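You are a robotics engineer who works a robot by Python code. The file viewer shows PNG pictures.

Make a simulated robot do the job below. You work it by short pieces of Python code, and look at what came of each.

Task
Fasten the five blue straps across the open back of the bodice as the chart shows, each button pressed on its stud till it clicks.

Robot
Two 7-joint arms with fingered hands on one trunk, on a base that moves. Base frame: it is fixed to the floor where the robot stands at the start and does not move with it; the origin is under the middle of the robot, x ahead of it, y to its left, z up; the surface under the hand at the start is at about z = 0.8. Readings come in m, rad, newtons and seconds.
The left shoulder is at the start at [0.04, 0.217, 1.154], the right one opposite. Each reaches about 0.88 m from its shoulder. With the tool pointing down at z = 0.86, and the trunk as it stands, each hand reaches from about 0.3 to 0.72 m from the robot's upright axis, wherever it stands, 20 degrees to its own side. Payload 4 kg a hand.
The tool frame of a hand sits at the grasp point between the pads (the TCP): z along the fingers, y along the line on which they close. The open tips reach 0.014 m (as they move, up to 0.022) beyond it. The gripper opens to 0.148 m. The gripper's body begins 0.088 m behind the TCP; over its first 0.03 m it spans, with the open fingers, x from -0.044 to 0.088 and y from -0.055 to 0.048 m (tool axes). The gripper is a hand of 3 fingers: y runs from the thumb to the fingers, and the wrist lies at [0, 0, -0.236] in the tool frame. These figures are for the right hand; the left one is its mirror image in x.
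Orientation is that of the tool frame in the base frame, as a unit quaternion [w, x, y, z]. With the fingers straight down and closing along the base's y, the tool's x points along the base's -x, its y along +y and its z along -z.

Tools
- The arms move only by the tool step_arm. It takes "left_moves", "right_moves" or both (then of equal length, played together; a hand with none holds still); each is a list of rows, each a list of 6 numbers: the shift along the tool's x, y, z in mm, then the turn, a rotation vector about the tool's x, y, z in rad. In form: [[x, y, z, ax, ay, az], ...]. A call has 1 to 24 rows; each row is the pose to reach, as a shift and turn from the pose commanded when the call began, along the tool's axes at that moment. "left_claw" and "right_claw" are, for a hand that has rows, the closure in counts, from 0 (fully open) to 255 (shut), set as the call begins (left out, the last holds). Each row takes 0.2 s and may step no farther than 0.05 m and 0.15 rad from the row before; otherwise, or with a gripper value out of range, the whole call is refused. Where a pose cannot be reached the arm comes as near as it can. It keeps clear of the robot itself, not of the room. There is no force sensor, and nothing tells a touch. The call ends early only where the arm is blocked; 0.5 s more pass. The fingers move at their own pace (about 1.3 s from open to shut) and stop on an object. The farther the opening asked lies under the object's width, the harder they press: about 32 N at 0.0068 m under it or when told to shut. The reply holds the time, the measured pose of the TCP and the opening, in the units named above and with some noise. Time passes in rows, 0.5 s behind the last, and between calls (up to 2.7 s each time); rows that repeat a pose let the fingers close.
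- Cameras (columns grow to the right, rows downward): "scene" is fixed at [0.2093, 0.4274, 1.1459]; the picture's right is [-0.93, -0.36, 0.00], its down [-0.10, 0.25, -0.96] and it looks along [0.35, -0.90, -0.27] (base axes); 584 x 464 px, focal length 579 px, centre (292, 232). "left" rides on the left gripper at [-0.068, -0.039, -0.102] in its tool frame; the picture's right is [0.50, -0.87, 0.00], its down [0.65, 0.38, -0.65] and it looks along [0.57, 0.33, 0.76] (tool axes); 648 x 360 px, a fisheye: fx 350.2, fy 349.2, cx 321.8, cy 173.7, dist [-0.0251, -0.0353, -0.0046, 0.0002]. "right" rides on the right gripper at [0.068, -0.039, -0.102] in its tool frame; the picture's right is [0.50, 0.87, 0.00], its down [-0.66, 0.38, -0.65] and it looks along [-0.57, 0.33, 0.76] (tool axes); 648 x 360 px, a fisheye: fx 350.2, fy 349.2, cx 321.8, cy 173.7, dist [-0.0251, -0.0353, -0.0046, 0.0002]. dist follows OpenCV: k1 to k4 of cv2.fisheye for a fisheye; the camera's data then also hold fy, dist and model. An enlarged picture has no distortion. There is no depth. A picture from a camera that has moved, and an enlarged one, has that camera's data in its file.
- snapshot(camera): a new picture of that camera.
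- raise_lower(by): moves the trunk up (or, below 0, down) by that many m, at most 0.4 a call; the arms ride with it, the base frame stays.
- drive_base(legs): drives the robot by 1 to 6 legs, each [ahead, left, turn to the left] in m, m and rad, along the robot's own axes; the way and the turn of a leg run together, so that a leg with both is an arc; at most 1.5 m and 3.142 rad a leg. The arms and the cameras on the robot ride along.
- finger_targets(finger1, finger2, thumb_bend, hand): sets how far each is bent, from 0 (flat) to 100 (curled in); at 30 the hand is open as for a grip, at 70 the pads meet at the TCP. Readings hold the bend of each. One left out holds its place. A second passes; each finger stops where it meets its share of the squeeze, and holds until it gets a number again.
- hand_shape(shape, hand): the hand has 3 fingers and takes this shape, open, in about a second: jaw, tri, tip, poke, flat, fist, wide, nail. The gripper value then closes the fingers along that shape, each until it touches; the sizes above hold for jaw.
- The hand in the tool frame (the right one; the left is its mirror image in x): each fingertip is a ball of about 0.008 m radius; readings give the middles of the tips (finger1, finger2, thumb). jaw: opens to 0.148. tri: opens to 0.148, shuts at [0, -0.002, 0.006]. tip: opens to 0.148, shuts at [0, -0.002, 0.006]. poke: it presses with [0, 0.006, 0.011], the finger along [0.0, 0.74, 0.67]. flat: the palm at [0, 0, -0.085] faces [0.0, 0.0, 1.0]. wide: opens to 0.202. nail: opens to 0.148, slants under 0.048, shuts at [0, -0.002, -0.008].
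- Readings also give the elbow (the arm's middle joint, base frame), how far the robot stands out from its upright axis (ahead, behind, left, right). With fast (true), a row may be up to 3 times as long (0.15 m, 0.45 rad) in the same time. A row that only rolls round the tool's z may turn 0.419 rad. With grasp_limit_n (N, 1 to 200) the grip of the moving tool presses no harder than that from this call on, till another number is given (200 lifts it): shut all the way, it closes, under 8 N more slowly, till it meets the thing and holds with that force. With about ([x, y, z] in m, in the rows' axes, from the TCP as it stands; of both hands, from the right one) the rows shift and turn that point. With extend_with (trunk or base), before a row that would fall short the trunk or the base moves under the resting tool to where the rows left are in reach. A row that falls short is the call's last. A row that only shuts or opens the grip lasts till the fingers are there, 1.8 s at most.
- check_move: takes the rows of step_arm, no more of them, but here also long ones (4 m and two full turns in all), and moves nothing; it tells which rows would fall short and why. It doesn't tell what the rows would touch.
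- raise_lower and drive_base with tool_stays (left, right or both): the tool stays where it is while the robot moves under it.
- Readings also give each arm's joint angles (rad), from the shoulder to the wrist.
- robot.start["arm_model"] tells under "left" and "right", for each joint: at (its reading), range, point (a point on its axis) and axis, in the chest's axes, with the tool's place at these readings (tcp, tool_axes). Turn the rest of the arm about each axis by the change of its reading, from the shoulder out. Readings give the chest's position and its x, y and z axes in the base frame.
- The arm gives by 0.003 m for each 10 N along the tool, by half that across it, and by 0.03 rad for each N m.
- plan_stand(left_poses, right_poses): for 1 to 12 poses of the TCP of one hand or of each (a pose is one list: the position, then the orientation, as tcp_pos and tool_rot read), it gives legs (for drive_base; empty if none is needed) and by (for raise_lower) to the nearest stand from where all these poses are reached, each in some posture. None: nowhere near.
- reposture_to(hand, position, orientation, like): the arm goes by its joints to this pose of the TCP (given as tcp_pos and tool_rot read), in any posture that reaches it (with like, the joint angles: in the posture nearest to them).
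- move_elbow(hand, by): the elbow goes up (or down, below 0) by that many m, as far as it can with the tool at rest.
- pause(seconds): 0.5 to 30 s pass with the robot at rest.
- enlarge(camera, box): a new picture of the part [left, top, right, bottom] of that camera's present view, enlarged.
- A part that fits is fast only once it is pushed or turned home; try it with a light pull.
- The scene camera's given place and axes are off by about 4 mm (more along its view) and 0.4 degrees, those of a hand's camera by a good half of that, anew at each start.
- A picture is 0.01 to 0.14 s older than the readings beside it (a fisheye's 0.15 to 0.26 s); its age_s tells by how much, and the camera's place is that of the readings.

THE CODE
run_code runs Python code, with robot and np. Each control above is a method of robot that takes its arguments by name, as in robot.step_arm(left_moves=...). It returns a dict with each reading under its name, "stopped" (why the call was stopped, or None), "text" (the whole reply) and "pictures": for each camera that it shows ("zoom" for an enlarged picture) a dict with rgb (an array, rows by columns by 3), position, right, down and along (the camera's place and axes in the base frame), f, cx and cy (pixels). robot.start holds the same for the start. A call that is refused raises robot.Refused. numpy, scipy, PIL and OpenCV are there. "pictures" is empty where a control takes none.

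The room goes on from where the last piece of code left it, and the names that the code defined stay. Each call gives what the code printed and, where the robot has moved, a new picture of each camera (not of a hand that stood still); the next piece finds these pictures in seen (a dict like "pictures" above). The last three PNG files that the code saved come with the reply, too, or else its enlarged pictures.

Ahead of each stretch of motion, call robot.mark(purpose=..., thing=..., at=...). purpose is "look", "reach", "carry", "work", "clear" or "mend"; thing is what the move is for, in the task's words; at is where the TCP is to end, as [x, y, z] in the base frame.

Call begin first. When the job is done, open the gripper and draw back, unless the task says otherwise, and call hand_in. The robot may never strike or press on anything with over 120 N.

Request:
begin()

```text
The code runs in /workdir/runs/start0.
time_s: 0.0
left_tcp_pos: [0.5204, -0.0208, 1.0837]
left_tool_rot: [0.001, 0.0, 1.0, 0.001]
left_opening: 0.148
left_shape: jaw
left_bend: [30.0, 30.0, 30.0]
left_fingertips: [[-0.0706, 0.0412, 0.0063], [0.0707, 0.0409, 0.0059], [0.0001, -0.0819, 0.0052]]
left_joint angles: [1.981, 0.098, -1.698, 1.262, -1.808, 1.974, -1.072]
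left_elbow: [0.3773, 0.2201, 1.2976]
right_tcp_pos: [0.3471, -0.399, 1.0986]
right_tool_rot: [0.0, 0.001, 1.0, 0.001]
right_opening: 0.1481
right_shape: jaw
right_bend: [30.0, 30.0, 30.0]
right_fingertips: [[0.0709, 0.0409, 0.0069], [-0.0715, 0.0409, 0.0062], [0.0, -0.0828, 0.0063]]
right_joint angles: [-0.068, 2.244, 0.154, 2.035, -1.407, 1.592, 1.564]
right_elbow: [0.0853, -0.4998, 1.384]
trunk travel left (down, up): [-0.325, 0.181]
robot x, y, heading: [-0.0014, -0.0015, 0.0]
stands out: [0.616, 0.276, 0.289, 0.582]
chest position: [0.0047, -0.0027, 1.1539]
chest axes: [[1.0, 0.0, -0.0039], [0.0, 1.0, 0.0018], [0.0039, -0.0018, 1.0]]
at 0 s; pictures: scene, right, left
```

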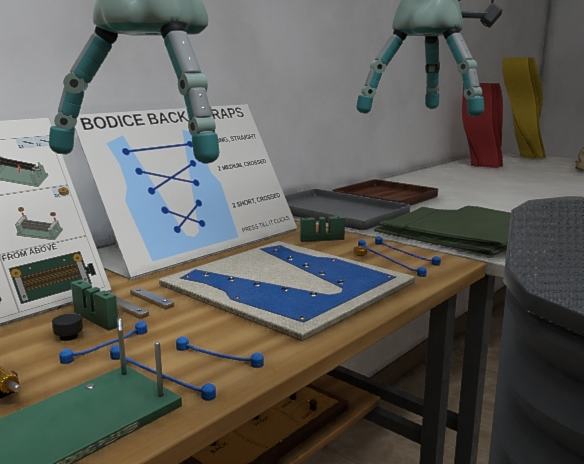

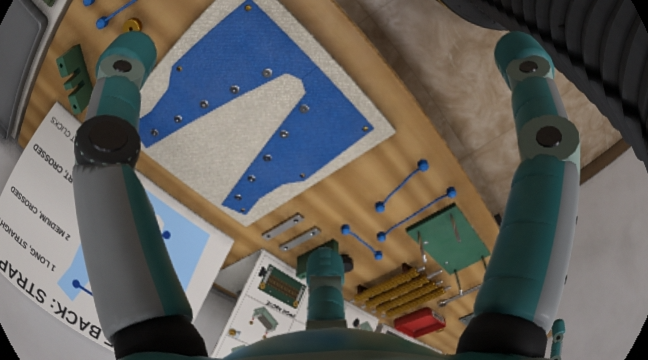

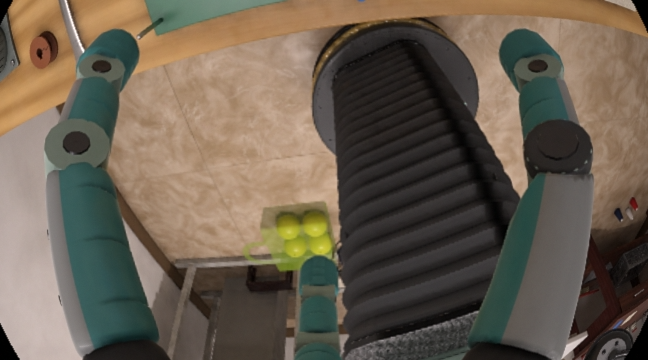

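```python
from PIL import Image
import json
print(robot.start.keys())
print(json.dumps(robot.start['arm_model'],default=lambda x: np.array(x).tolist())[:3000])
for k,v in robot.start['pictures'].items():
    print(k,{a:(b if a!='rgb' else b.shape) for a,b in v.items()})
z1=robot.enlarge(camera='scene',box=[70,95,310,285])
z2=robot.enlarge(camera='scene',box=[150,200,450,350])
z3=robot.enlarge(camera='scene',box=[40,290,290,430])
for z in (z1,z2,z3):
    print({a:(b if a!='rgb' else b.shape) for a,b in z['pictures']['zoom'].items()})
print(z1['text'])
```

```text
dict_keys(['stopped', 'text', 'time_s', 'left_tcp_pos', 'left_tool_rot', 'left_opening', 'left_shape', 'left_bend', 'left_fingertips', 'left_joint angles', 'left_elbow', 'right_tcp_pos', 'right_tool_rot', 'right_opening', 'right_shape', 'right_bend', 'right_fingertips', 'right_joint angles', 'right_elbow', 'trunk travel left (down, up)', 'robot x, y, heading', 'stands out', 'chest position', 'chest axes', 'pictures', 'arm_model'])
{"left": {"at": [1.98008, 0.09756, -1.69733, 1.26222, -1.80868, 1.97467, -1.07111], "range": [[-1.15192, 2.96706], [-0.40143, 2.56563], [-2.56563, 2.56563], [0.03491, 2.51327], [-2.86234, 2.86234], [-2.86234, 2.86234], [-3.00197, 3.00197]], "point": [[0.0355, 0.1485, 0.0007], [0.0355, 0.2187, 0.0006], [0.1354, 0.2294, 0.0443], [0.3726, 0.2249, 0.1442], [0.4339, 0.1557, 0.1607], [0.5112, -0.0164, 0.1701], [0.5116, -0.0165, 0.1152]], "axis": [[0.0, -1.0, 0.0018], [-0.4015, 0.0017, 0.9159], [-0.9115, -0.0982, -0.3994], [0.387, 0.124, -0.9137], [-0.4095, 0.911, -0.0498], [0.4115, 0.7614, 0.5009], [-0.0069, 0.0028, 1.0]], "slides": [false, false, false, false, false, false, false], "tcp": [0.5128, -0.017, -0.0655], "tool_axes": [[-1.0, 0.0, -0.0069], [0.0, 1.0, -0.0028], [0.0069, -0.0028, -1.0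]]}, "right": {"at": [-0.06789, 2.2438, 0.15289, 2.03505, -1.40621, 1.59087, 1.56312], "range": [[-1.15192, 2.96706], [-0.40143, 2.56563], [-2.56563, 2.56563], [0.03491, 2.51327], [-2.86234, 2.86234], [-2.86234, 2.86234], [-3.00197, 3.00197]], "point": [[0.0355, -0.1443, 0.0012], [0.0355, -0.2144, 0.0014], [0.0399, -0.3, 0.0697], [0.08, -0.4968, 0.2307], [0.1718, -0.4778, 0.2278], [0.3363, -0.3958, 0.1845], [0.3367, -0.3959, 0.1295]], "axis": [[0.0, -1.0, 0.0018], [-0.998, 0.0001, 0.0639], [0.0398, -0.7808, 0.6235], [-0.1026, 0.6175, 0.7799], [0.8709, 0.4346, -0.2295], [0.0105, 0.865, -0.5016], [0.0074, -0.0018, -1.0]], "slides": [false, false, false, false, false, false, false], "tcp": [0.3381, -0.3962, -0.0512], "tool_axes": [[-1.0, 0.0002, -0.0074], [0.0002, 1.0, -0.0018], [0.0074, -0.0018, -1.0]]}}
scene {'position': array([0.2093, 0.4274, 1.1459]), 'right': array([-0.9313, -0.3643,  0.    ]), 'down': array([-0.0968,  0.2476, -0.964 ]), 'along': array([ 0.3512, -0.8978, -0.2658]), 'f': 579.1, 'cx': 292.0, 'cy': 232.0, 'age_s': 0.05, 'rgb': (464, 584, 3)}
right {'position': array([ 0.2787, -0.4391,  1.198 ]), 'right': array([-0.4994,  0.8663,  0.0036]), 'down': array([0.6565, 0.3758, 0.6541]), 'along': array([ 0.5653,  0.329 , -0.7564]), 'f': 350.2, 'cx': 321.8, 'cy': 173.7, 'fy': 349.2, 'dist': array([-0.0251, -0.0353, -0.0046,  0.0002]), 'model': 'fisheye', 'age_s': 0.226, 'rgb': (360, 648, 3)}
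left {'position': array([ 0.5888, -0.0608,  1.1843]), 'right': array([-5.004e-01, -8.658e-01,  3.000e-04]), 'down': array([-0.6539,  0.3781,  0.6553]), 'along': array([-0.5674,  0.3278, -0.7554]), 'f': 350.2, 'cx': 321.8, 'cy': 173.7, 'fy': 349.2, 'dist': array([-0.0251, -0.0353, -0.0046,  0.0002]), 'model': 'fisheye', 'age_s': 0.189, 'rgb': (360, 648, 3)}
{'position': array([0.2093, 0.4274, 1.1459]), 'right': array([-0.9313, -0.3643,  0.    ]), 'down': array([-0.0968,  0.2476, -0.964 ]), 'along': array([ 0.3512, -0.8978, -0.2658]), 'f': 1409.2, 'cx': 540.2, 'cy': 334.2, 'age_s': 0.05, 'rgb': (464, 584, 3)}
{'position': array([0.2093, 0.4274, 1.1459]), 'right': array([-0.9313, -0.3643,  0.    ]), 'down': array([-0.0968,  0.2476, -0.964 ]), 'along': array([ 0.3512, -0.8978, -0.2658]), 'f': 1127.4, 'cx': 276.4, 'cy': 148.3, 'age_s': 0.05, 'rgb': (464, 584, 3)}
{'position': array([0.2093, 0.4274, 1.1459]), 'right': array([-0.9313, -0.3643,  0.    ]), 'down': array([-0.0968,  0.2476, -0.964 ]), 'along': array([ 0.3512, -0.8978, -0.2658]), 'f': 1352.8, 'cx': 588.7, 'cy': -67.0, 'age_s': 0.05, 'rgb': (464, 584, 3)}
2.43 times; it has an f, cx and cy of its own
at 0 s; pictures: 002_zoom.png, 003_zoom.png, 004_zoom.png
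```

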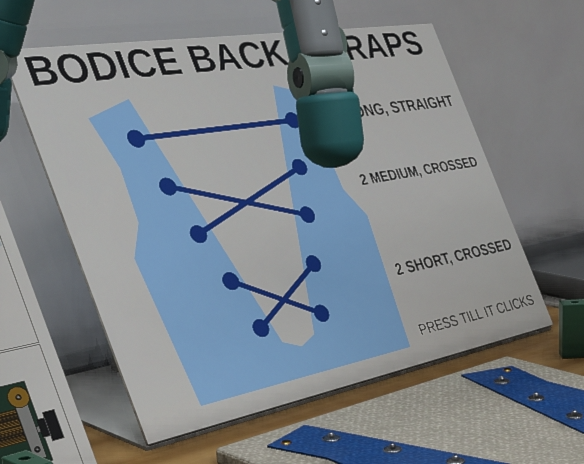

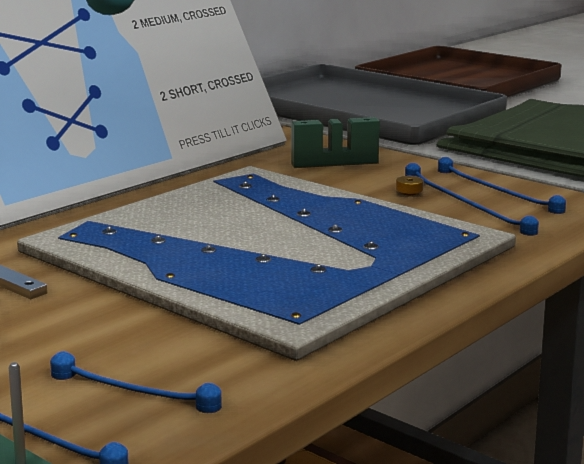

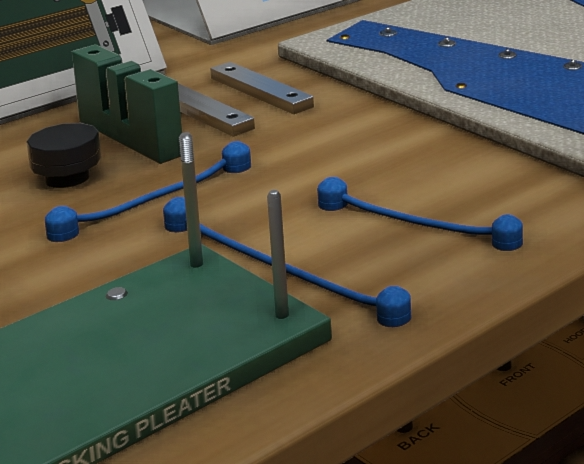

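```python
import cv2
def zoom(cam,box):
    return robot.enlarge(camera=cam,box=[int(b) for b in box])['pictures']['zoom']
Z={}
Z['a']=zoom('scene',[175,235,275,315])
Z['b']=zoom('scene',[255,235,355,315])
Z['c']=zoom('scene',[345,215,445,295])
```

```text
at 0 s; pictures: 005_zoom.png, 006_zoom.png, 007_zoom.png
```

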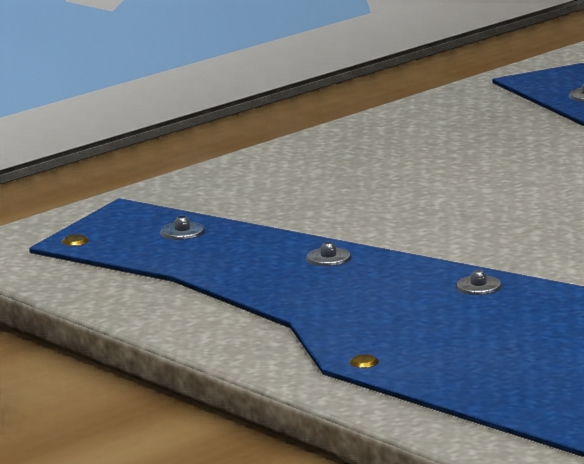

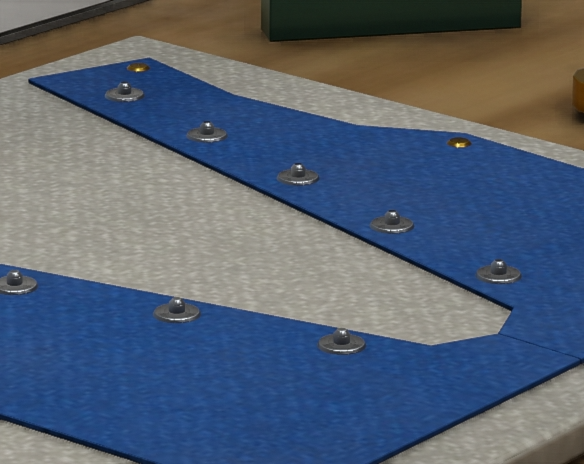

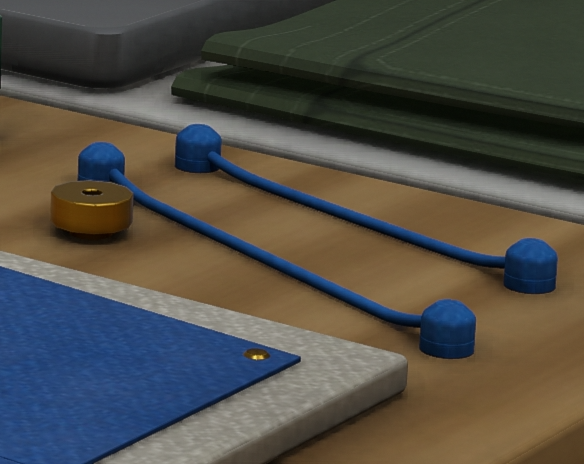

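```python
Z['r1']=zoom('right',[130,30,330,230])
Z['r2']=zoom('right',[320,140,480,280])
Z['r3']=zoom('right',[60,0,200,100])
for k in ('r1','r2','r3'): print({a:(b if a!='rgb' else b.shape) for a,b in Z[k].items()})
```

```text
{'position': array([ 0.2787, -0.4391,  1.198 ]), 'right': array([-0.4994,  0.8663,  0.0036]), 'down': array([0.6565, 0.3758, 0.6541]), 'along': array([ 0.5653,  0.329 , -0.7564]), 'f': 928.0, 'cx': 624.6, 'cy': 473.1, 'age_s': 0.226, 'rgb': (648, 648, 3)}
{'position': array([ 0.2787, -0.4391,  1.198 ]), 'right': array([-0.4994,  0.8663,  0.0036]), 'down': array([0.6565, 0.3758, 0.6541]), 'along': array([ 0.5653,  0.329 , -0.7564]), 'f': 1259.0, 'cx': 6.6, 'cy': 173.9, 'age_s': 0.226, 'rgb': (648, 648, 3)}
{'position': array([ 0.2787, -0.4391,  1.198 ]), 'right': array([-0.4994,  0.8663,  0.0036]), 'down': array([0.6565, 0.3758, 0.6541]), 'along': array([ 0.5653,  0.329 , -0.7564]), 'f': 816.7, 'cx': 950.3, 'cy': 731.7, 'age_s': 0.226, 'rgb': (648, 648, 3)}
at 0 s; pictures: 008_zoom.png, 009_zoom.png, 010_zoom.png
```

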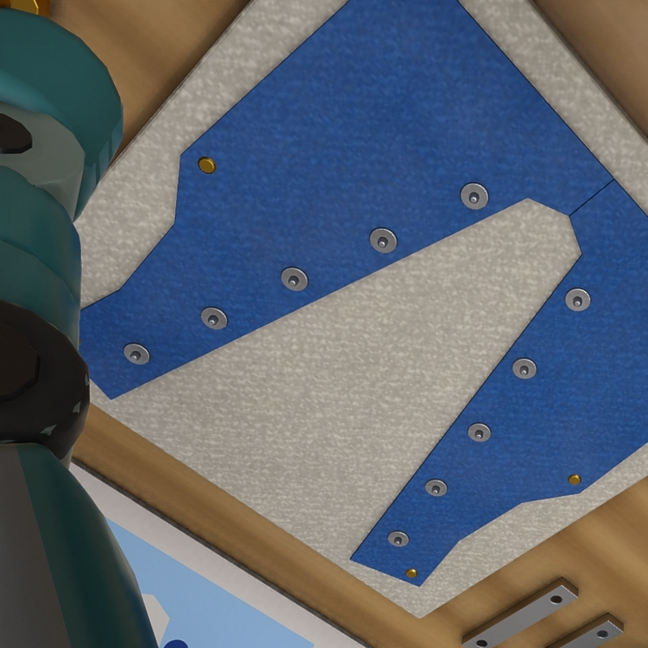

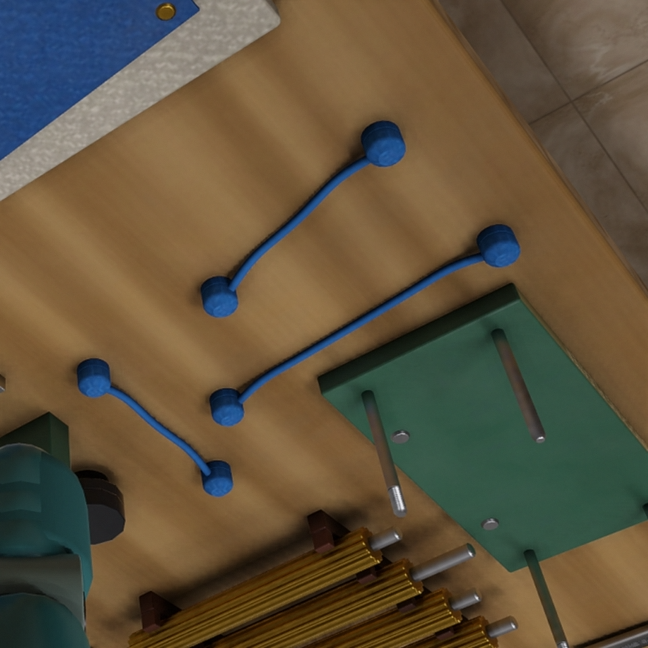

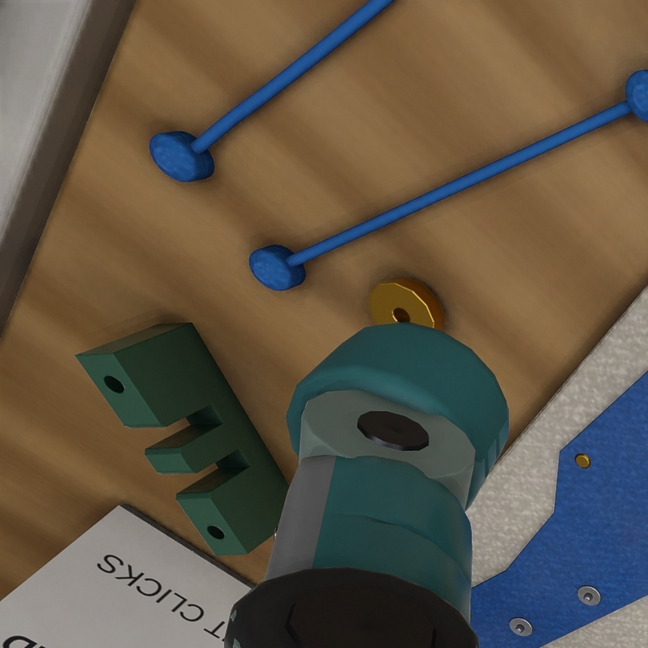

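```python
def ray(p,u,v):
    if p.get('model')=='fisheye':
        K=np.array([[p['f'],0,p['cx']],[0,p['fy'],p['cy']],[0,0,1]])
        n=cv2.fisheye.undistortPoints(np.array([[[u,v]]],float),K,np.array(p['dist'],float))[0,0]
        x,y=n
    else:
        x=(u-p['cx'])/p['f']; y=(v-p['cy'])/p['f']
    d=x*np.array(p['right'])+y*np.array(p['down'])+np.array(p['along'])
    return np.array(p['position'],float),d/np.linalg.norm(d)
def tri(*rs):
    A=np.zeros((3,3));b=np.zeros(3)
    for o,d in rs:
        M=np.eye(3)-np.outer(d,d);A+=M;b+=M@o
    x=np.linalg.solve(A,b)
    res=[np.linalg.norm(np.cross(x-o,d)) for o,d in rs]
    return x,np.round(np.array(res)*1000,2)
def onz(p,u,v,z):
    o,d=ray(p,u,v);return o+d*(z-o[2])/d[2]
def proj(p,X):
    d=np.array(X)-np.array(p['position'])
    c=np.array([d@p['right'],d@p['down'],d@p['along']])
    if p.get('model')=='fisheye':
        K=np.array([[p['f'],0,p['cx']],[0,p['fy'],p['cy']],[0,0,1]])
        return cv2.fisheye.distortPoints(np.array([[[c[0]/c[2],c[1]/c[2]]]]),K,np.array(p['dist'],float))[0,0]
    return np.array([p['cx']+p['f']*c[0]/c[2],p['cy']+p['f']*c[1]/c[2]])
np.set_printoptions(precision=4,suppress=True,linewidth=150)
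obs={'L1':(('a',182,230),(398,539)),'L2':(('a',328.5,256),(436,488)),'L3':(('a',479,284),(479,432)),'L4':(('b',177,312),(524,368)),'L5':(('b',342,343),(578,300)),
'R1':(('b',124,93),(136,354)),'R2':(('b',207,133),(214,318)),'R3':(('b',298,176),(294,279)),'R4':(('b',392,224),(383,240)),'R5':(('b',499,273),(474,196))}
S0={}
for k,(s,r) in obs.items():
    x,res=tri(ray(Z[s[0]],s[1],s[2]),ray(Z['r1'],*r));S0[k]=x;print(k,x,res)
for a,b in [('L1','R1'),('L2','R3'),('L3','R2'),('L4','R5'),('L5','R4'),('L1','L2'),('L2','L3'),('L3','L4'),('L4','L5')]:
    print(a,b,np.linalg.norm(S0[a]-S0[b]))
Z['d']=zoom('scene',[45,305,165,385])
Z['e']=zoom('scene',[165,325,275,410])
Z['r4']=zoom('right',[70,0,170,60])
```

```text
L1 [ 0.6693 -0.3624  0.8223] [1.95 1.95]
L2 [ 0.6212 -0.3588  0.8226] [1.41 1.41]
L3 [ 0.5734 -0.3546  0.8226] [0.97 0.97]
L4 [ 0.5253 -0.3521  0.8226] [0.29 0.29]
L5 [ 0.4778 -0.3473  0.8229] [0.6 0.6]
R1 [ 0.6093 -0.5166  0.8258] [1.36 1.36]
R2 [ 0.5703 -0.4894  0.8256] [0.9 0.9]
R3 [ 0.5316 -0.4634  0.8251] [0.22 0.22]
R4 [ 0.4933 -0.4355  0.8244] [0.33 0.33]
R5 [ 0.4543 -0.4093  0.8242] [1.04 1.04]
L1 R1 0.16552388766374612
L2 R3 0.1377080343069074
L3 R2 0.13483854466924827
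L4 R5 0.09124693811662506
L5 R4 0.08955659405152755
L1 L2 0.04829417894686096
L2 L3 0.047916615117312183
L3 L4 0.048206045095923494
L4 L5 0.04776348084390555
at 0 s; pictures: 011_zoom.png, 012_zoom.png, 013_zoom.png
```

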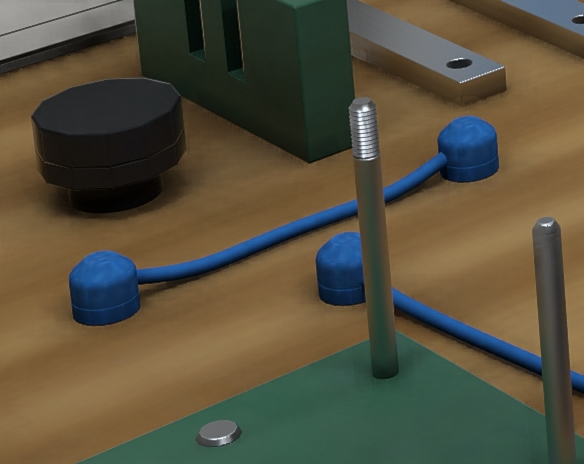

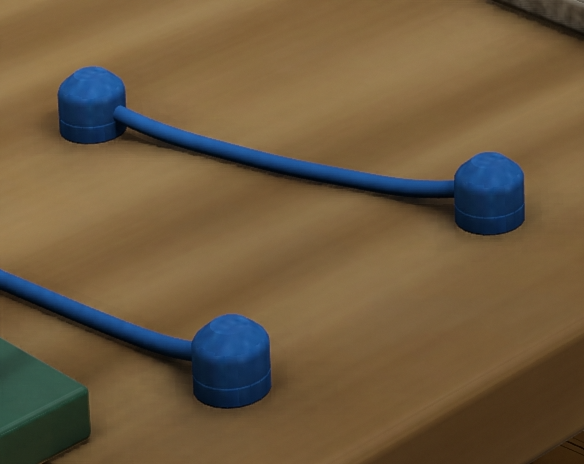

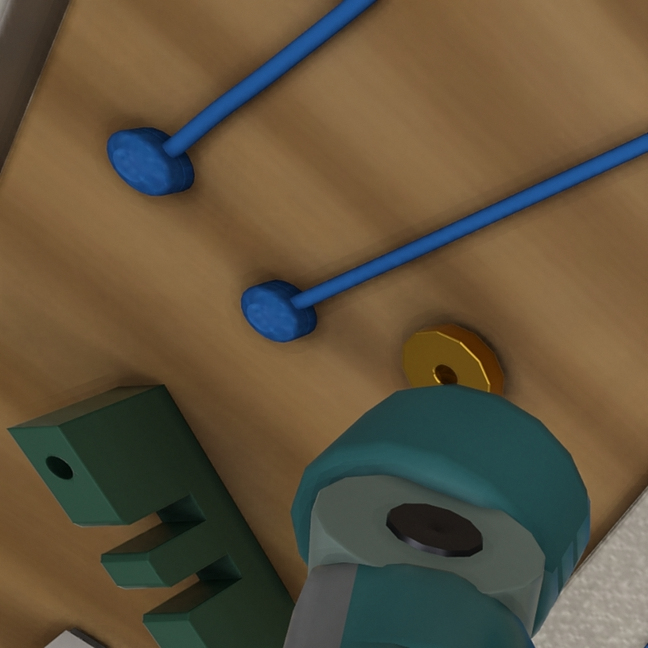

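```python
ob={'A1':(('e',92,106),('r2',219,296)),'A2':(('e',490,195),('r2',382,144)),'B1':(('d',349,269),('r2',227,406)),'B2':(('e',231,362),('r2',498,246)),
'C1':(('d',104,289),('r2',217,478)),'C2':(('d',468,150),('r2',94,377)),'D1':(('c',101,166),('r4',278,311)),'E1':(('c',198,148),('r4',150,161))}
B0={}
for k,(s,r) in ob.items():
    x,res=tri(ray(Z[s[0]],s[1],s[2]),ray(Z[r[0]],r[1],r[2]));B0[k]=x;print(k,x,res)
B0['D2']=onz(Z['c'],447,329,B0['D1'][2]-0.001);B0['E2']=onz(Z['c'],530,265,B0['E1'][2]-0.001)
print(B0['D2'],B0['E2'])
for k in 'ABCDE': print(k,np.linalg.norm(B0[k+'1']-B0[k+'2']))
p=Z['e'];d=(B0['A2']-p['position'])@p['along'];print('diam',70*d/p['f'],'h',83*d/p['f'], d/p['f'])
p=Z['b'];d=(S0['L5']-p['position'])@p['along'];print('stud diam',46*d/p['f'],'ball',17*d/p['f'], d/p['f'])
Z['f']=zoom('scene',[235,345,280,380])
Z['g']=zoom('scene',[290,275,335,310])
Z['h']=zoom('scene',[100,90,260,230])
```

```text
A1 [ 0.5856 -0.1517  0.8101] [1.31 1.31]
A2 [ 0.48   -0.1481  0.8098] [0.48 0.48]
B1 [ 0.6479 -0.1012  0.8094] [2.09 2.09]
B2 [ 0.5002 -0.0652  0.8085] [0.01 0.01]
C1 [ 0.6985 -0.07    0.8092] [2.23 2.23]
C2 [ 0.6607 -0.17    0.8105] [2.12 2.12]
D1 [ 0.479  -0.6383  0.8218] [0.64 0.64]
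E1 [ 0.4536 -0.6702  0.8224] [1.2 1.2]
[ 0.3424 -0.5152  0.8208] [ 0.3281 -0.5827  0.8214]
A 0.1056368940587384
B 0.15202569990826434
C 0.10684896673107262
D 0.18385224783281798
E 0.15298381922347074
diam 0.015961286824869605 h 0.0189255258066311 0.00022801838321242292
stud diam 0.011991906689574785 ball 0.004431791602668942 0.00026069362368640834
at 0 s; pictures: 014_zoom.png, 015_zoom.png, 016_zoom.png
```

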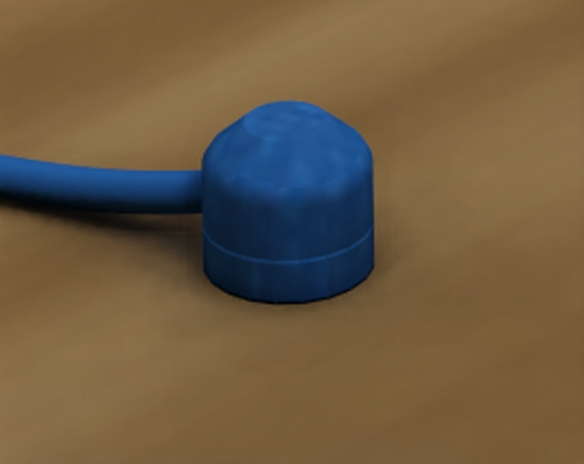

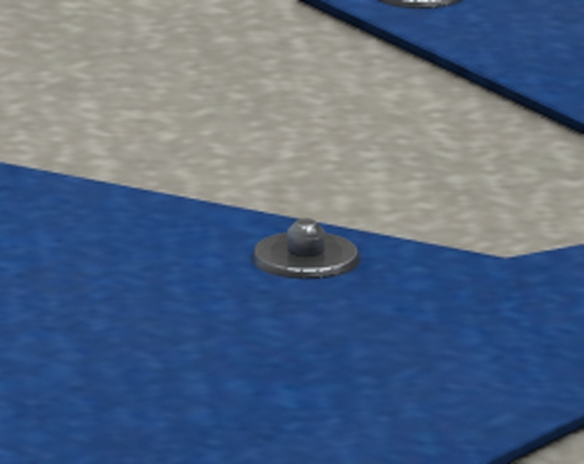

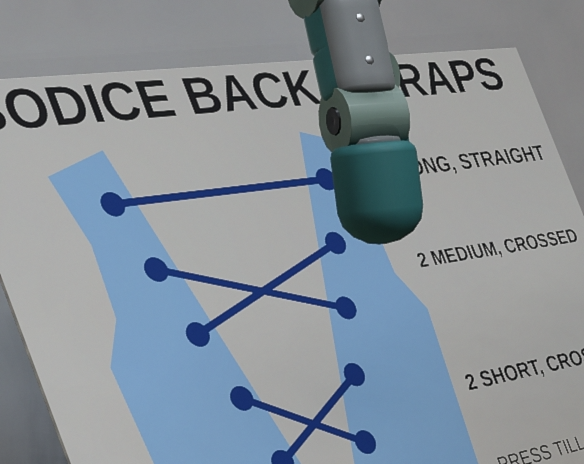

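```python
sc=robot.start['pictures']['scene']; rc=robot.start['pictures']['right']
def topview(p,z,x0=0.2,x1=0.9,y0=-0.8,y1=0.15,res=0.001):
    xs=np.arange(x1,x0,-res); ys=np.arange(y1,y0,-res)
    X,Y=np.meshgrid(xs,ys,indexing='ij')
    P=np.stack([X,Y,np.full_like(X,z)],-1)-p['position']
    c=np.stack([P@p['right'],P@p['down'],P@p['along']],-1)
    if p.get('model')=='fisheye':
        r=np.hypot(c[...,0],c[...,1]);th=np.arctan2(r,c[...,2]);k=p['dist']
        td=th*(1+k[0]*th**2+k[1]*th**4+k[2]*th**6+k[3]*th**8)
        u=p['cx']+p['f']*td*c[...,0]/r;v=p['cy']+p['fy']*td*c[...,1]/r
    else:
        u=p['cx']+p['f']*c[...,0]/c[...,2];v=p['cy']+p['f']*c[...,1]/c[...,2]
    im=cv2.remap(np.ascontiguousarray(p['rgb']),(u-.5).astype('f4'),(v-.5).astype('f4'),cv2.INTER_CUBIC)
    for x in np.arange(np.ceil(x0*10)/10,x1,0.1):
        i=int(round((x1-x)/res));cv2.line(im,(0,i),(im.shape[1],i),(255,255,0),1);cv2.putText(im,'%.1f'%x,(2,i-2),0,0.4,(255,255,0))
    for y in np.arange(np.ceil(y0*10)/10,y1,0.1):
        j=int(round((y1-y)/res));cv2.line(im,(j,0),(j,im.shape[0]),(255,255,0),1);cv2.putText(im,'%.1f'%y,(j+2,12),0,0.4,(255,255,0))
    return im
Image.fromarray(topview(rc,0.80)).save('t1.png')
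Image.fromarray(topview(sc,0.80)).save('t2.png')
from scipy.spatial.transform import Rotation as Rot
R0=np.diag([-1.,1,-1])
def Rpsi(psi): return Rot.from_euler('z',psi,degrees=True).as_matrix()@R0
def quat(R):
    q=Rot.from_matrix(R).as_quat();return [q[3],q[0],q[1],q[2]]
def q2R(q): return Rot.from_quat([q[1],q[2],q[3],q[0]]).as_matrix()
def pose(p,psi): return [float(a) for a in list(p)+quat(Rpsi(psi))]
print(robot.plan_stand(right_poses=[pose([0.34,-0.53,0.815],0),pose([0.32,-0.6,0.815],0),pose([0.67,-0.36,0.83],-20),pose([0.61,-0.54,0.83],-20),pose([0.45,-0.41,0.83],-20),pose([0.66,-0.17,0.815],-20),pose([0.65,-0.1,0.815],0),pose([0.48,-0.15,0.815],0)])['text'])
```

```text
legs: [[0.075, -0.075, 0.0], [0.0, 0.0, 0.262]]
by: 0.0
at 0 s; pictures: scene, t1.png, t2.png
```

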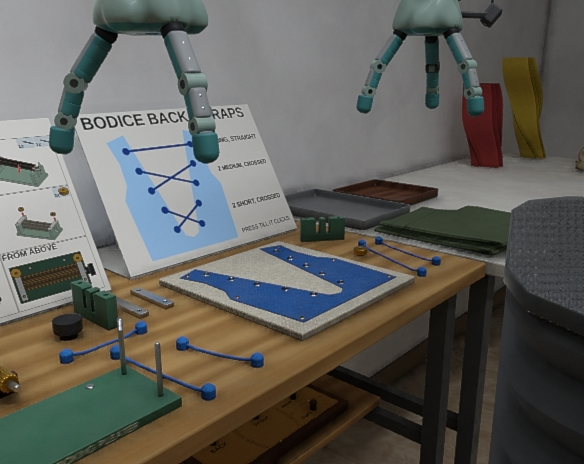

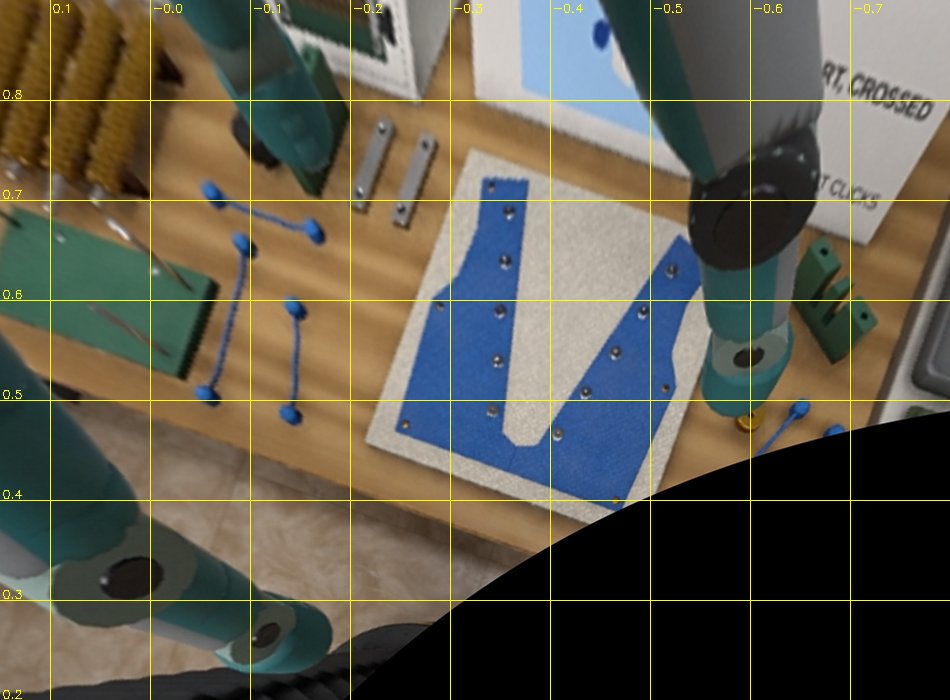

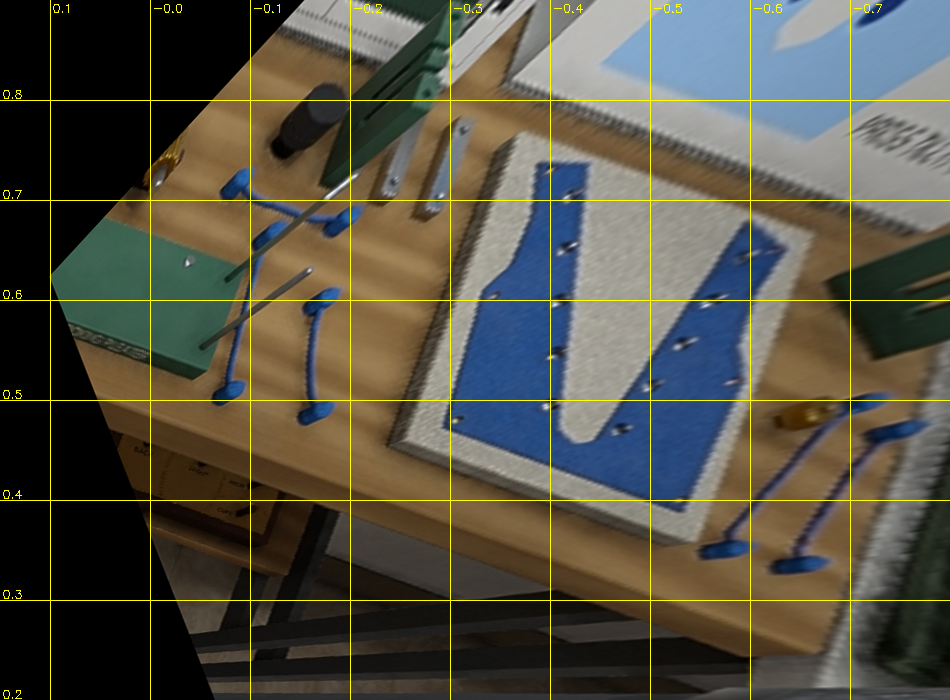

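```python
from scipy.optimize import least_squares
AM=robot.start['arm_model']['right']
def fk(q,M=AM):
    R=np.eye(3);t=np.zeros(3);pts=[]
    for i in range(7):
        a=np.array(M['axis'][i]);a=a/np.linalg.norm(a);p=np.array(M['point'][i])
        pts.append(R@p+t)
        Ri=Rot.from_rotvec(a*(q[i]-M['at'][i])).as_matrix()
        t=R@(p-Ri@p)+t;R=R@Ri
    return R@np.array(M['tcp'])+t,R@np.array(M['tool_axes']).T,np.array(pts)
lo,hi=np.array(AM['range']).T
def ik(p,R,q0,base,dz=0):
    Rb=Rot.from_euler('z',base[2],degrees=True).as_matrix()
    pc=Rb.T@(np.array(p)-np.array([base[0],base[1],1.1539+dz]))-np.array([0.006,0,0]);Rc=Rb.T@R
    def f(q):
        x,Q,_=fk(q);return np.r_[(x-pc)*10,Rot.from_matrix(Q@Rc.T).as_rotvec()*2,0.02*(q-q0),0.01*((q-(lo+hi)/2)/(hi-lo)*2)**3*5]
    s=least_squares(f,np.clip(q0,lo+1e-3,hi-1e-3),bounds=(lo,hi),max_nfev=40)
    x,Q,pts=fk(s.x)
    return s.x,np.linalg.norm(x-pc),(Rb@pts.T).T+np.array([base[0],base[1],1.1539+dz])
seq=[('D2',[0.345,-0.53,0.82],-12),('upD',[0.47,-0.62,1.02],-12),('upR1',[0.6,-0.54,1.02],-81),('L1',[0.67,-0.36,0.835],-81),('R1',[0.6,-0.54,0.835],-21),('E2',[0.33,-0.6,0.82],-5),('L3',[0.573,-0.355,0.835],-61),('R2',[0.57,-0.51,0.835],0),
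('B1',[0.648,-0.101,0.82],-44),('upB',[0.52,-0.08,1.0],-44),('L2',[0.62,-0.36,0.835],19),('R3',[0.52,-0.48,0.835],-41),('A2',[0.48,-0.148,0.82],28),('A2b',[0.48,-0.148,0.82],-92),('L4',[0.525,-0.352,0.835],-111),('R5',[0.44,-0.42,0.835],-51),('C2',[0.66,-0.17,0.82],-21),('C1',[0.70,-0.07,0.82],-81),('L5',[0.478,-0.347,0.835],-50)]
for base in [(0.075,-0.075,15),(0.06,-0.08,25),(0.05,-0.09,30)]:
    print(base);q=np.array(AM['at'])
    for n,p,psi in seq:
        q,e,pts=ik(p,Rpsi(psi),q,base);print('  ',n,np.round(q,2),round(e*1000,1),'elbow',np.round(pts[3],2))
```

```text
(0.075, -0.075, 15)
   D2 [ 0.46  2.04 -1.39  2.3  -2.04  0.76  2.29] 0.2 elbow [ 0.2  -0.62  1.28]
   upD [ 0.48  2.11 -0.77  1.72 -1.58  1.56  1.35] 0.0 elbow [ 0.19 -0.6   1.32]
   upR1 [-0.29  2.11 -0.09  1.49 -1.42  1.49  2.69] 0.1 elbow [ 0.32 -0.56  1.33]
   L1 [-1.05  2.57  0.03  1.49 -0.71  0.71  3.  ] 1.3 elbow [ 0.49 -0.39  1.28]
   R1 [-0.78  2.05 -0.04  1.51 -1.25  0.92  1.85] 0.1 elbow [ 0.38 -0.55  1.25]
   E2 [-0.14  2.15 -1.28  2.1  -1.19  0.14  1.63] 0.1 elbow [ 0.28 -0.57  1.33]
   L3 [-0.89  2.57 -0.11  1.92 -0.87  0.4   3.  ] 1.9 elbow [ 0.46 -0.4   1.33]
   R2 [-0.67  2.05 -0.12  1.71 -1.39  0.86  1.7 ] 0.1 elbow [ 0.37 -0.55  1.27]
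   B1 [-1.15  2.57  0.6   1.69 -1.22  0.76  3.  ] 58.1 elbow [ 0.5  -0.37  1.26]
   upB [-1.15  2.57  1.24  1.79 -1.6   1.72  3.  ] 29.8 elbow [ 0.5  -0.36  1.28]
   L2 [-1.04  2.22  0.42  1.74 -1.57  0.99  1.76] 0.1 elbow [ 0.44 -0.49  1.25]
   R3 [-0.33  1.75 -0.14  1.95 -1.93  1.26  2.6 ] 0.1 elbow [ 0.3  -0.61  1.2 ]
   A2 [-1.15  2.57  0.62  2.26 -1.98  0.86  2.7 ] 16.3 elbow [ 0.5  -0.37  1.26]
   A2b [-1.15  2.57  0.62  2.26  1.61 -0.86  2.11] 16.3 elbow [ 0.5  -0.37  1.26]
   L4 [-0.87  2.13  0.25  2.13  1.79 -0.94  1.76] 0.1 elbow [ 0.41 -0.52  1.26]
   R5 [-0.29  1.89 -0.35  2.33  1.63 -1.04  0.69] 0.1 elbow [ 0.31 -0.6   1.25]
   C2 [ 1.16  0.67 -1.22  1.53  1.92 -2.01  0.51] 0.0 elbow [ 0.49 -0.4   1.05]
   C1 [ 1.3   0.38 -1.37  1.14  1.91 -1.89  1.45] 0.0 elbow [ 0.52 -0.29  1.07]
   L5 [ 1.08  1.38 -1.36  2.3   1.86 -1.72  1.01] 0.1 elbow [ 0.34 -0.59  1.12]
(0.06, -0.08, 25)
   D2 [ 0.66  2.17 -1.73  2.29 -2.02  0.65  2.27] 0.2 elbow [ 0.21 -0.6   1.3 ]
   upD [ 0.74  2.24 -1.09  1.72 -1.57  1.55  1.3 ] 0.0 elbow [ 0.19 -0.59  1.32]
   upR1 [ 0.25  1.99 -0.49  1.53 -1.65  1.67  2.68] 0.1 elbow [ 0.32 -0.57  1.29]
   L1 [-0.93  2.43 -0.18  1.58 -0.65  0.62  3.  ] 0.2 elbow [ 0.5  -0.38  1.3 ]
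   R1 [-0.41  1.98 -0.52  1.54 -1.17  0.85  1.81] 0.0 elbow [ 0.4  -0.54  1.27]
   E2 [ 0.21  2.16 -1.7   2.08 -1.04  0.15  1.41] 0.1 elbow [ 0.28 -0.57  1.33]
   L3 [-0.83  2.57 -0.42  1.99 -0.24  0.22  2.51] 0.2 elbow [ 0.49 -0.35  1.34]
   R2 [-0.42  2.09 -0.61  1.74 -1.08  0.64  1.58] 0.0 elbow [ 0.4  -0.52  1.3 ]
   B1 [-1.15  2.57  0.46  1.6  -1.14  0.81  3.  ] 20.7 elbow [ 0.53 -0.3   1.26]
   upB [-0.7   2.57  0.52  1.94 -1.04  1.14  3.  ] 22.5 elbow [ 0.46 -0.33  1.38]
   L2 [-0.79  2.07  0.1   1.8  -1.55  0.93  1.78] 0.1 elbow [ 0.45 -0.49  1.26]
   R3 [-0.5   2.25 -0.73  1.98 -0.89  0.31  2.37] 0.1 elbow [ 0.42 -0.48  1.33]
   A2 [-1.15  2.45  0.56  2.3  -2.08  0.95  2.8 ] 0.4 elbow [ 0.53 -0.34  1.25]
   A2b [-1.11  2.51  0.48  2.3   1.52 -0.85  2.27] 0.2 elbow [ 0.53 -0.33  1.27]
   L4 [-0.49  1.9  -0.1   2.18  1.76 -1.06  1.79] 0.0 elbow [ 0.4  -0.54  1.24]
   R5 [-0.    2.03 -0.87  2.36  1.48 -0.75  0.66] 0.1 elbow [ 0.34 -0.56  1.3 ]
   C2 [ 1.17  0.92 -1.29  1.63  1.93 -1.88  0.51] 0.0 elbow [ 0.51 -0.41  1.07]
   C1 [ 1.3   0.63 -1.41  1.28  1.94 -1.83  1.5 ] 0.0 elbow [ 0.54 -0.3   1.08]
   L5 [ 1.01  1.62 -1.38  2.34  1.78 -1.54  0.95] 0.1 elbow [ 0.35 -0.59  1.15]
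(0.05, -0.09, 30)
   D2 [ 0.75  2.24 -1.86  2.29 -2.02  0.63  2.28] 0.2 elbow [ 0.22 -0.59  1.3 ]
   upD [ 0.82  2.31 -1.2   1.72 -1.57  1.55  1.29] 0.1 elbow [ 0.19 -0.59  1.32]
   upR1 [ 0.51  2.   -0.71  1.54 -1.71  1.72  2.67] 0.1 elbow [ 0.32 -0.58  1.28]
   L1 [ 0.49  1.27 -0.46  1.6  -2.5   2.    3.  ] 0.1 elbow [ 0.43 -0.52  1.06]
   R1 [ 0.52  1.79 -1.1   1.56 -1.66  1.2   1.88] 0.0 elbow [ 0.36 -0.58  1.21]
   E2 [ 0.46  2.21 -1.9   2.08 -1.3   0.23  1.59] 0.1 elbow [ 0.26 -0.57  1.33]
   L3 [-0.79  2.52 -0.51  2.01 -0.12  0.2   2.39] 0.2 elbow [ 0.49 -0.34  1.34]
   R2 [-0.35  2.11 -0.8   1.75 -0.92  0.56  1.49] 0.0 elbow [ 0.42 -0.5   1.31]
   B1 [-1.15  2.57  0.39  1.56 -1.08  0.82  3.  ] 8.9 elbow [ 0.54 -0.27  1.26]
   upB [-0.62  2.57  0.37  1.97 -0.96  1.06  3.  ] 20.0 elbow [ 0.46 -0.32  1.39]
   L2 [-0.63  2.   -0.06  1.82 -1.58  0.94  1.8 ] 0.0 elbow [ 0.45 -0.49  1.26]
   R3 [-0.43  2.23 -0.87  2.   -0.77  0.27  2.27] 0.1 elbow [ 0.43 -0.47  1.34]
   A2 [-1.12  2.36  0.51  2.32 -2.1   0.96  2.82] 0.3 elbow [ 0.53 -0.34  1.25]
   A2b [-1.06  2.46  0.39  2.32  1.48 -0.81  2.3 ] 0.2 elbow [ 0.53 -0.32  1.27]
   L4 [-0.32  1.96 -0.38  2.19  1.72 -0.9   1.77] 0.1 elbow [ 0.42 -0.52  1.27]
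   R5 [ 0.05  2.08 -1.03  2.37  1.4  -0.64  0.69] 0.1 elbow [ 0.36 -0.54  1.31]
   C2 [ 1.16  1.01 -1.29  1.65  1.93 -1.83  0.51] 0.0 elbow [ 0.51 -0.41  1.08]
   C1 [ 1.29  0.72 -1.4   1.31  1.95 -1.81  1.51] 0.0 elbow [ 0.54 -0.31  1.08]
   L5 [ 0.99  1.71 -1.42  2.36  1.74 -1.45  0.94] 0.1 elbow [ 0.36 -0.58  1.17]
at 0 s; pictures: none, as the robot has not moved
```

```python
seq=[('D1',[0.49,-0.65,0.812],48),('upD',[0.36,-0.55,1.02],70),('upR1',[0.6,-0.54,1.02],159),('L1',[0.67,-0.36,0.83],159),('R1',[0.6,-0.54,0.83],99),('E1',[0.467,-0.685,0.812],55),('upE',[0.35,-0.6,1.0],70),('L2',[0.62,-0.36,0.83],139),('R3',[0.52,-0.48,0.83],79),
('B2',[0.5,-0.065,0.812],16),('B1',[0.648,-0.101,0.812],196),('upB',[0.52,-0.08,1.0],180),('R2',[0.57,-0.49,0.83],119),('L3',[0.573,-0.34,0.83],179),('A1',[0.586,-0.152,0.812],88),('A2',[0.48,-0.148,0.812],28),('R5',[0.45,-0.41,0.83],69),('L4',[0.535,-0.34,0.83],129),('C2',[0.66,-0.17,0.812],99),('R4',[0.49,-0.435,0.83],130),('L5',[0.478,-0.33,0.83],190)]
for base,dz in [((0.04,-0.09,20),0),((0.04,-0.09,20),-0.12),((0.02,-0.09,30),-0.08)]:
    print(base,dz);q=np.array(AM['at'])
    for n,p,psi in seq:
        qq,e,pts=ik(p,Rpsi(psi),np.array([0.3,2.0,-0.6,1.8,-1.5,1.3,1.6-np.radians(psi)]),base,dz);print('  ',n,np.round(qq,2),round(e*1000,1),'elbow',np.round(pts[3],2))
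print(robot.plan_stand(right_poses=[pose(p,psi) for n,p,psi in seq if n in('D1','upD','L1','R1','E1','B1','upB','A2','C2','R5','L5','upR1')])['text'])
```

```text
(0.04, -0.09, 20) 0
   D1 [ 0.2   1.83 -1.    1.5  -1.42  0.97  0.44] 0.0 elbow [ 0.27 -0.62  1.23]
   upD [ 0.91  2.31 -1.03  2.19 -1.69  1.62  0.17] 0.1 elbow [ 0.09 -0.61  1.31]
   upR1 [-0.24  2.06 -0.11  1.43 -1.49  1.56 -1.5 ] 0.1 elbow [ 0.32 -0.56  1.31]
   L1 [-1.11  2.33  0.32  1.41 -1.2   0.94 -0.97] 0.2 elbow [ 0.46 -0.44  1.24]
   R1 [ 0.74  1.45 -0.92  1.44 -2.13  1.66 -0.35] 0.1 elbow [ 0.33 -0.6   1.12]
   E1 [ 0.27  1.85 -1.16  1.44 -1.29  0.93  0.16] 0.0 elbow [ 0.26 -0.62  1.23]
   upE [ 0.9   2.34 -1.18  2.07 -1.66  1.5   0.02] 0.1 elbow [ 0.08 -0.6   1.31]
   L2 [-1.    2.25  0.26  1.66 -1.37  0.88 -0.4 ] 0.1 elbow [ 0.44 -0.47  1.26]
   R3 [ 0.04  1.67 -0.45  1.9  -1.99  1.35  0.47] 0.1 elbow [ 0.3  -0.61  1.18]
   B2 [-1.15  2.57  0.66  2.09 -1.8   0.77  2.82] 47.5 elbow [ 0.49 -0.35  1.26]
   B1 [-1.15  2.57  0.57  1.71 -1.45  0.73 -0.85] 51.0 elbow [ 0.49 -0.35  1.26]
   upB [-1.03  2.57  1.07  1.92 -1.63  1.5  -0.49] 0.3 elbow [ 0.47 -0.35  1.31]
   R2 [-0.65  1.93 -0.02  1.69 -1.57  1.01 -0.3 ] 0.1 elbow [ 0.36 -0.57  1.24]
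   L3 [-0.93  2.22  0.24  1.88 -1.57  0.85 -0.83] 0.1 elbow [ 0.43 -0.48  1.27]
   A1 [-1.15  2.57  0.52  1.83 -1.54  0.78  1.14] 15.9 elbow [ 0.49 -0.35  1.26]
   A2 [-1.15  2.57  0.56  2.17 -1.91  0.82  2.68] 9.4 elbow [ 0.49 -0.35  1.26]
   R5 [ 0.1   1.69 -0.55  2.26 -2.16  1.35  1.03] 0.1 elbow [ 0.29 -0.61  1.19]
   L4 [-0.87  2.17  0.2   2.03 -1.73  0.86  0.2 ] 0.1 elbow [ 0.42 -0.5   1.27]
   C2 [-1.15  2.57  0.46  1.62 -1.31  0.75  0.63] 27.5 elbow [ 0.49 -0.35  1.26]
   R4 [ 0.12  1.64 -0.51  2.09 -2.11  1.42 -0.24] 0.1 elbow [ 0.29 -0.61  1.17]
   L5 [-0.83  2.11  0.18  2.25 -1.97  0.92 -0.63] 0.2 elbow [ 0.4  -0.52  1.26]
(0.04, -0.09, 20) -0.12
   D1 [ 0.37  2.   -0.94  1.56 -1.46  1.28  0.32] 0.0 elbow [ 0.23 -0.61  1.16]
   upD [ 0.86  2.34 -0.66  1.99 -1.69  2.06 -0.1 ] 0.1 elbow [ 0.08 -0.59  1.21]
   upR1 [-0.2   2.21 -0.04  1.22 -1.5   1.89 -1.76] 0.1 elbow [ 0.32 -0.53  1.24]
   L1 [-0.84  2.29  0.35  1.45 -1.32  1.28 -1.06] 0.1 elbow [ 0.43 -0.46  1.18]
   R1 [-0.34  1.98 -0.11  1.47 -1.5   1.39 -0.35] 0.1 elbow [ 0.33 -0.57  1.16]
   E1 [ 0.44  2.03 -1.07  1.5  -1.41  1.27  0.07] 0.0 elbow [ 0.22 -0.61  1.17]
   upE [ 0.9   2.38 -0.83  1.9  -1.71  1.99 -0.24] 0.1 elbow [ 0.07 -0.59  1.2 ]
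   L2 [-0.7   2.21  0.28  1.69 -1.43  1.24 -0.54] 0.1 elbow [ 0.4  -0.49  1.19]
   R3 [ 0.08  1.97 -0.39  1.93 -1.67  1.38  0.36] 0.0 elbow [ 0.28 -0.59  1.17]
   B2 [-1.15  2.57  1.04  2.02 -1.74  1.33  2.58] 7.7 elbow [ 0.49 -0.34  1.15]
   B1 [-1.15  2.57  0.89  1.54 -1.55  1.3  -1.1 ] 11.5 elbow [ 0.49 -0.35  1.15]
   upB [-0.91  2.57  1.25  1.75 -1.62  1.87 -0.74] 0.5 elbow [ 0.45 -0.35  1.23]
   R2 [-0.22  1.98 -0.15  1.72 -1.58  1.37 -0.46] 0.0 elbow [ 0.32 -0.58  1.17]
   L3 [-0.6   2.18  0.26  1.91 -1.52  1.22 -1.04] 0.1 elbow [ 0.38 -0.51  1.2 ]
   A1 [-1.    2.52  0.71  1.8  -1.5   1.2   0.92] 0.2 elbow [ 0.47 -0.37  1.18]
   A2 [-0.94  2.49  0.75  2.21 -1.67  1.15  2.39] 0.2 elbow [ 0.46 -0.39  1.2 ]
   R5 [ 0.2   1.97 -0.41  2.3  -1.79  1.39  0.89] 0.1 elbow [ 0.26 -0.6   1.17]
   L4 [-0.5   2.13  0.2   2.06 -1.6   1.23 -0.07] 0.1 elbow [ 0.36 -0.53  1.2 ]
   C2 [-1.08  2.55  0.69  1.48 -1.4   1.27  0.41] 0.2 elbow [ 0.48 -0.36  1.16]
   R4 [ 0.09  1.97 -0.35  2.12 -1.73  1.38 -0.33] 0.0 elbow [ 0.28 -0.59  1.17]
   L5 [-0.38  2.08  0.15  2.28 -1.71  1.25 -0.95] 0.1 elbow [ 0.34 -0.54  1.19]
(0.02, -0.09, 30) -0.08
   D1 [ 0.55  2.06 -1.38  1.51 -1.27  1.07  0.25] 0.0 elbow [ 0.26 -0.58  1.2 ]
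   upD [ 1.09  2.47 -0.95  2.03 -1.79  2.05 -0.12] 0.1 elbow [ 0.08 -0.59  1.22]
   upR1 [ 0.14  2.13 -0.46  1.29 -1.52  1.8  -1.72] 0.0 elbow [ 0.32 -0.53  1.26]
   L1 [-0.7   2.1   0.11  1.49 -1.36  1.19 -1.03] 0.1 elbow [ 0.44 -0.46  1.2 ]
   R1 [ 0.16  1.9  -0.7   1.46 -1.52  1.31 -0.35] 0.0 elbow [ 0.34 -0.56  1.18]
   E1 [ 0.62  2.08 -1.5   1.43 -1.21  1.08 -0.01] 0.0 elbow [ 0.25 -0.59  1.2 ]
   upE [ 1.09  2.51 -1.1   1.92 -1.79  1.96 -0.26] 0.1 elbow [ 0.07 -0.58  1.21]
   L2 [-0.48  2.01 -0.    1.72 -1.54  1.21 -0.5 ] 0.1 elbow [ 0.41 -0.5   1.2 ]
   R3 [ 0.39  2.03 -0.94  1.93 -1.6   1.15  0.37] 0.0 elbow [ 0.29 -0.57  1.21]
   B2 [-1.05  2.5   0.71  2.07 -1.69  1.09  2.7 ] 0.2 elbow [ 0.5  -0.3   1.21]
   B1 [-1.09  2.5   0.59  1.53 -1.38  1.13 -1.1 ] 0.2 elbow [ 0.5  -0.3   1.19]
   upB [-0.67  2.45  0.79  1.9  -1.41  1.54 -0.65] 0.1 elbow [ 0.44 -0.34  1.3 ]
   R2 [ 0.23  1.95 -0.75  1.72 -1.57  1.24 -0.46] 0.0 elbow [ 0.33 -0.56  1.19]
   L3 [-0.33  1.97 -0.08  1.94 -1.68  1.24 -1.01] 0.1 elbow [ 0.39 -0.51  1.2 ]
   A1 [-0.93  2.36  0.46  1.87 -1.52  1.04  1.  ] 0.1 elbow [ 0.48 -0.36  1.22]
   A2 [-0.89  2.32  0.52  2.27 -1.8   1.06  2.5 ] 0.2 elbow [ 0.48 -0.37  1.22]
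   R5 [ 0.48  2.07 -0.96  2.3  -1.8   1.14  0.94] 0.1 elbow [ 0.28 -0.57  1.22]
   L4 [-0.13  1.91 -0.23  2.09 -1.79  1.3  -0.05] 0.1 elbow [ 0.37 -0.54  1.19]
   C2 [-1.01  2.39  0.45  1.55 -1.34  1.09  0.46] 0.2 elbow [ 0.49 -0.34  1.2 ]
   R4 [ 0.41  2.04 -0.91  2.12 -1.7   1.15 -0.29] 0.1 elbow [ 0.29 -0.57  1.22]
   L5 [ 0.11  1.89 -0.42  2.31 -1.9   1.34 -0.95] 0.1 elbow [ 0.35 -0.55  1.18]
legs: [[0.075, -0.075, 0.0], [0.0, 0.0, 0.262]]
by: 0.0
at 0 s; pictures: scene
```

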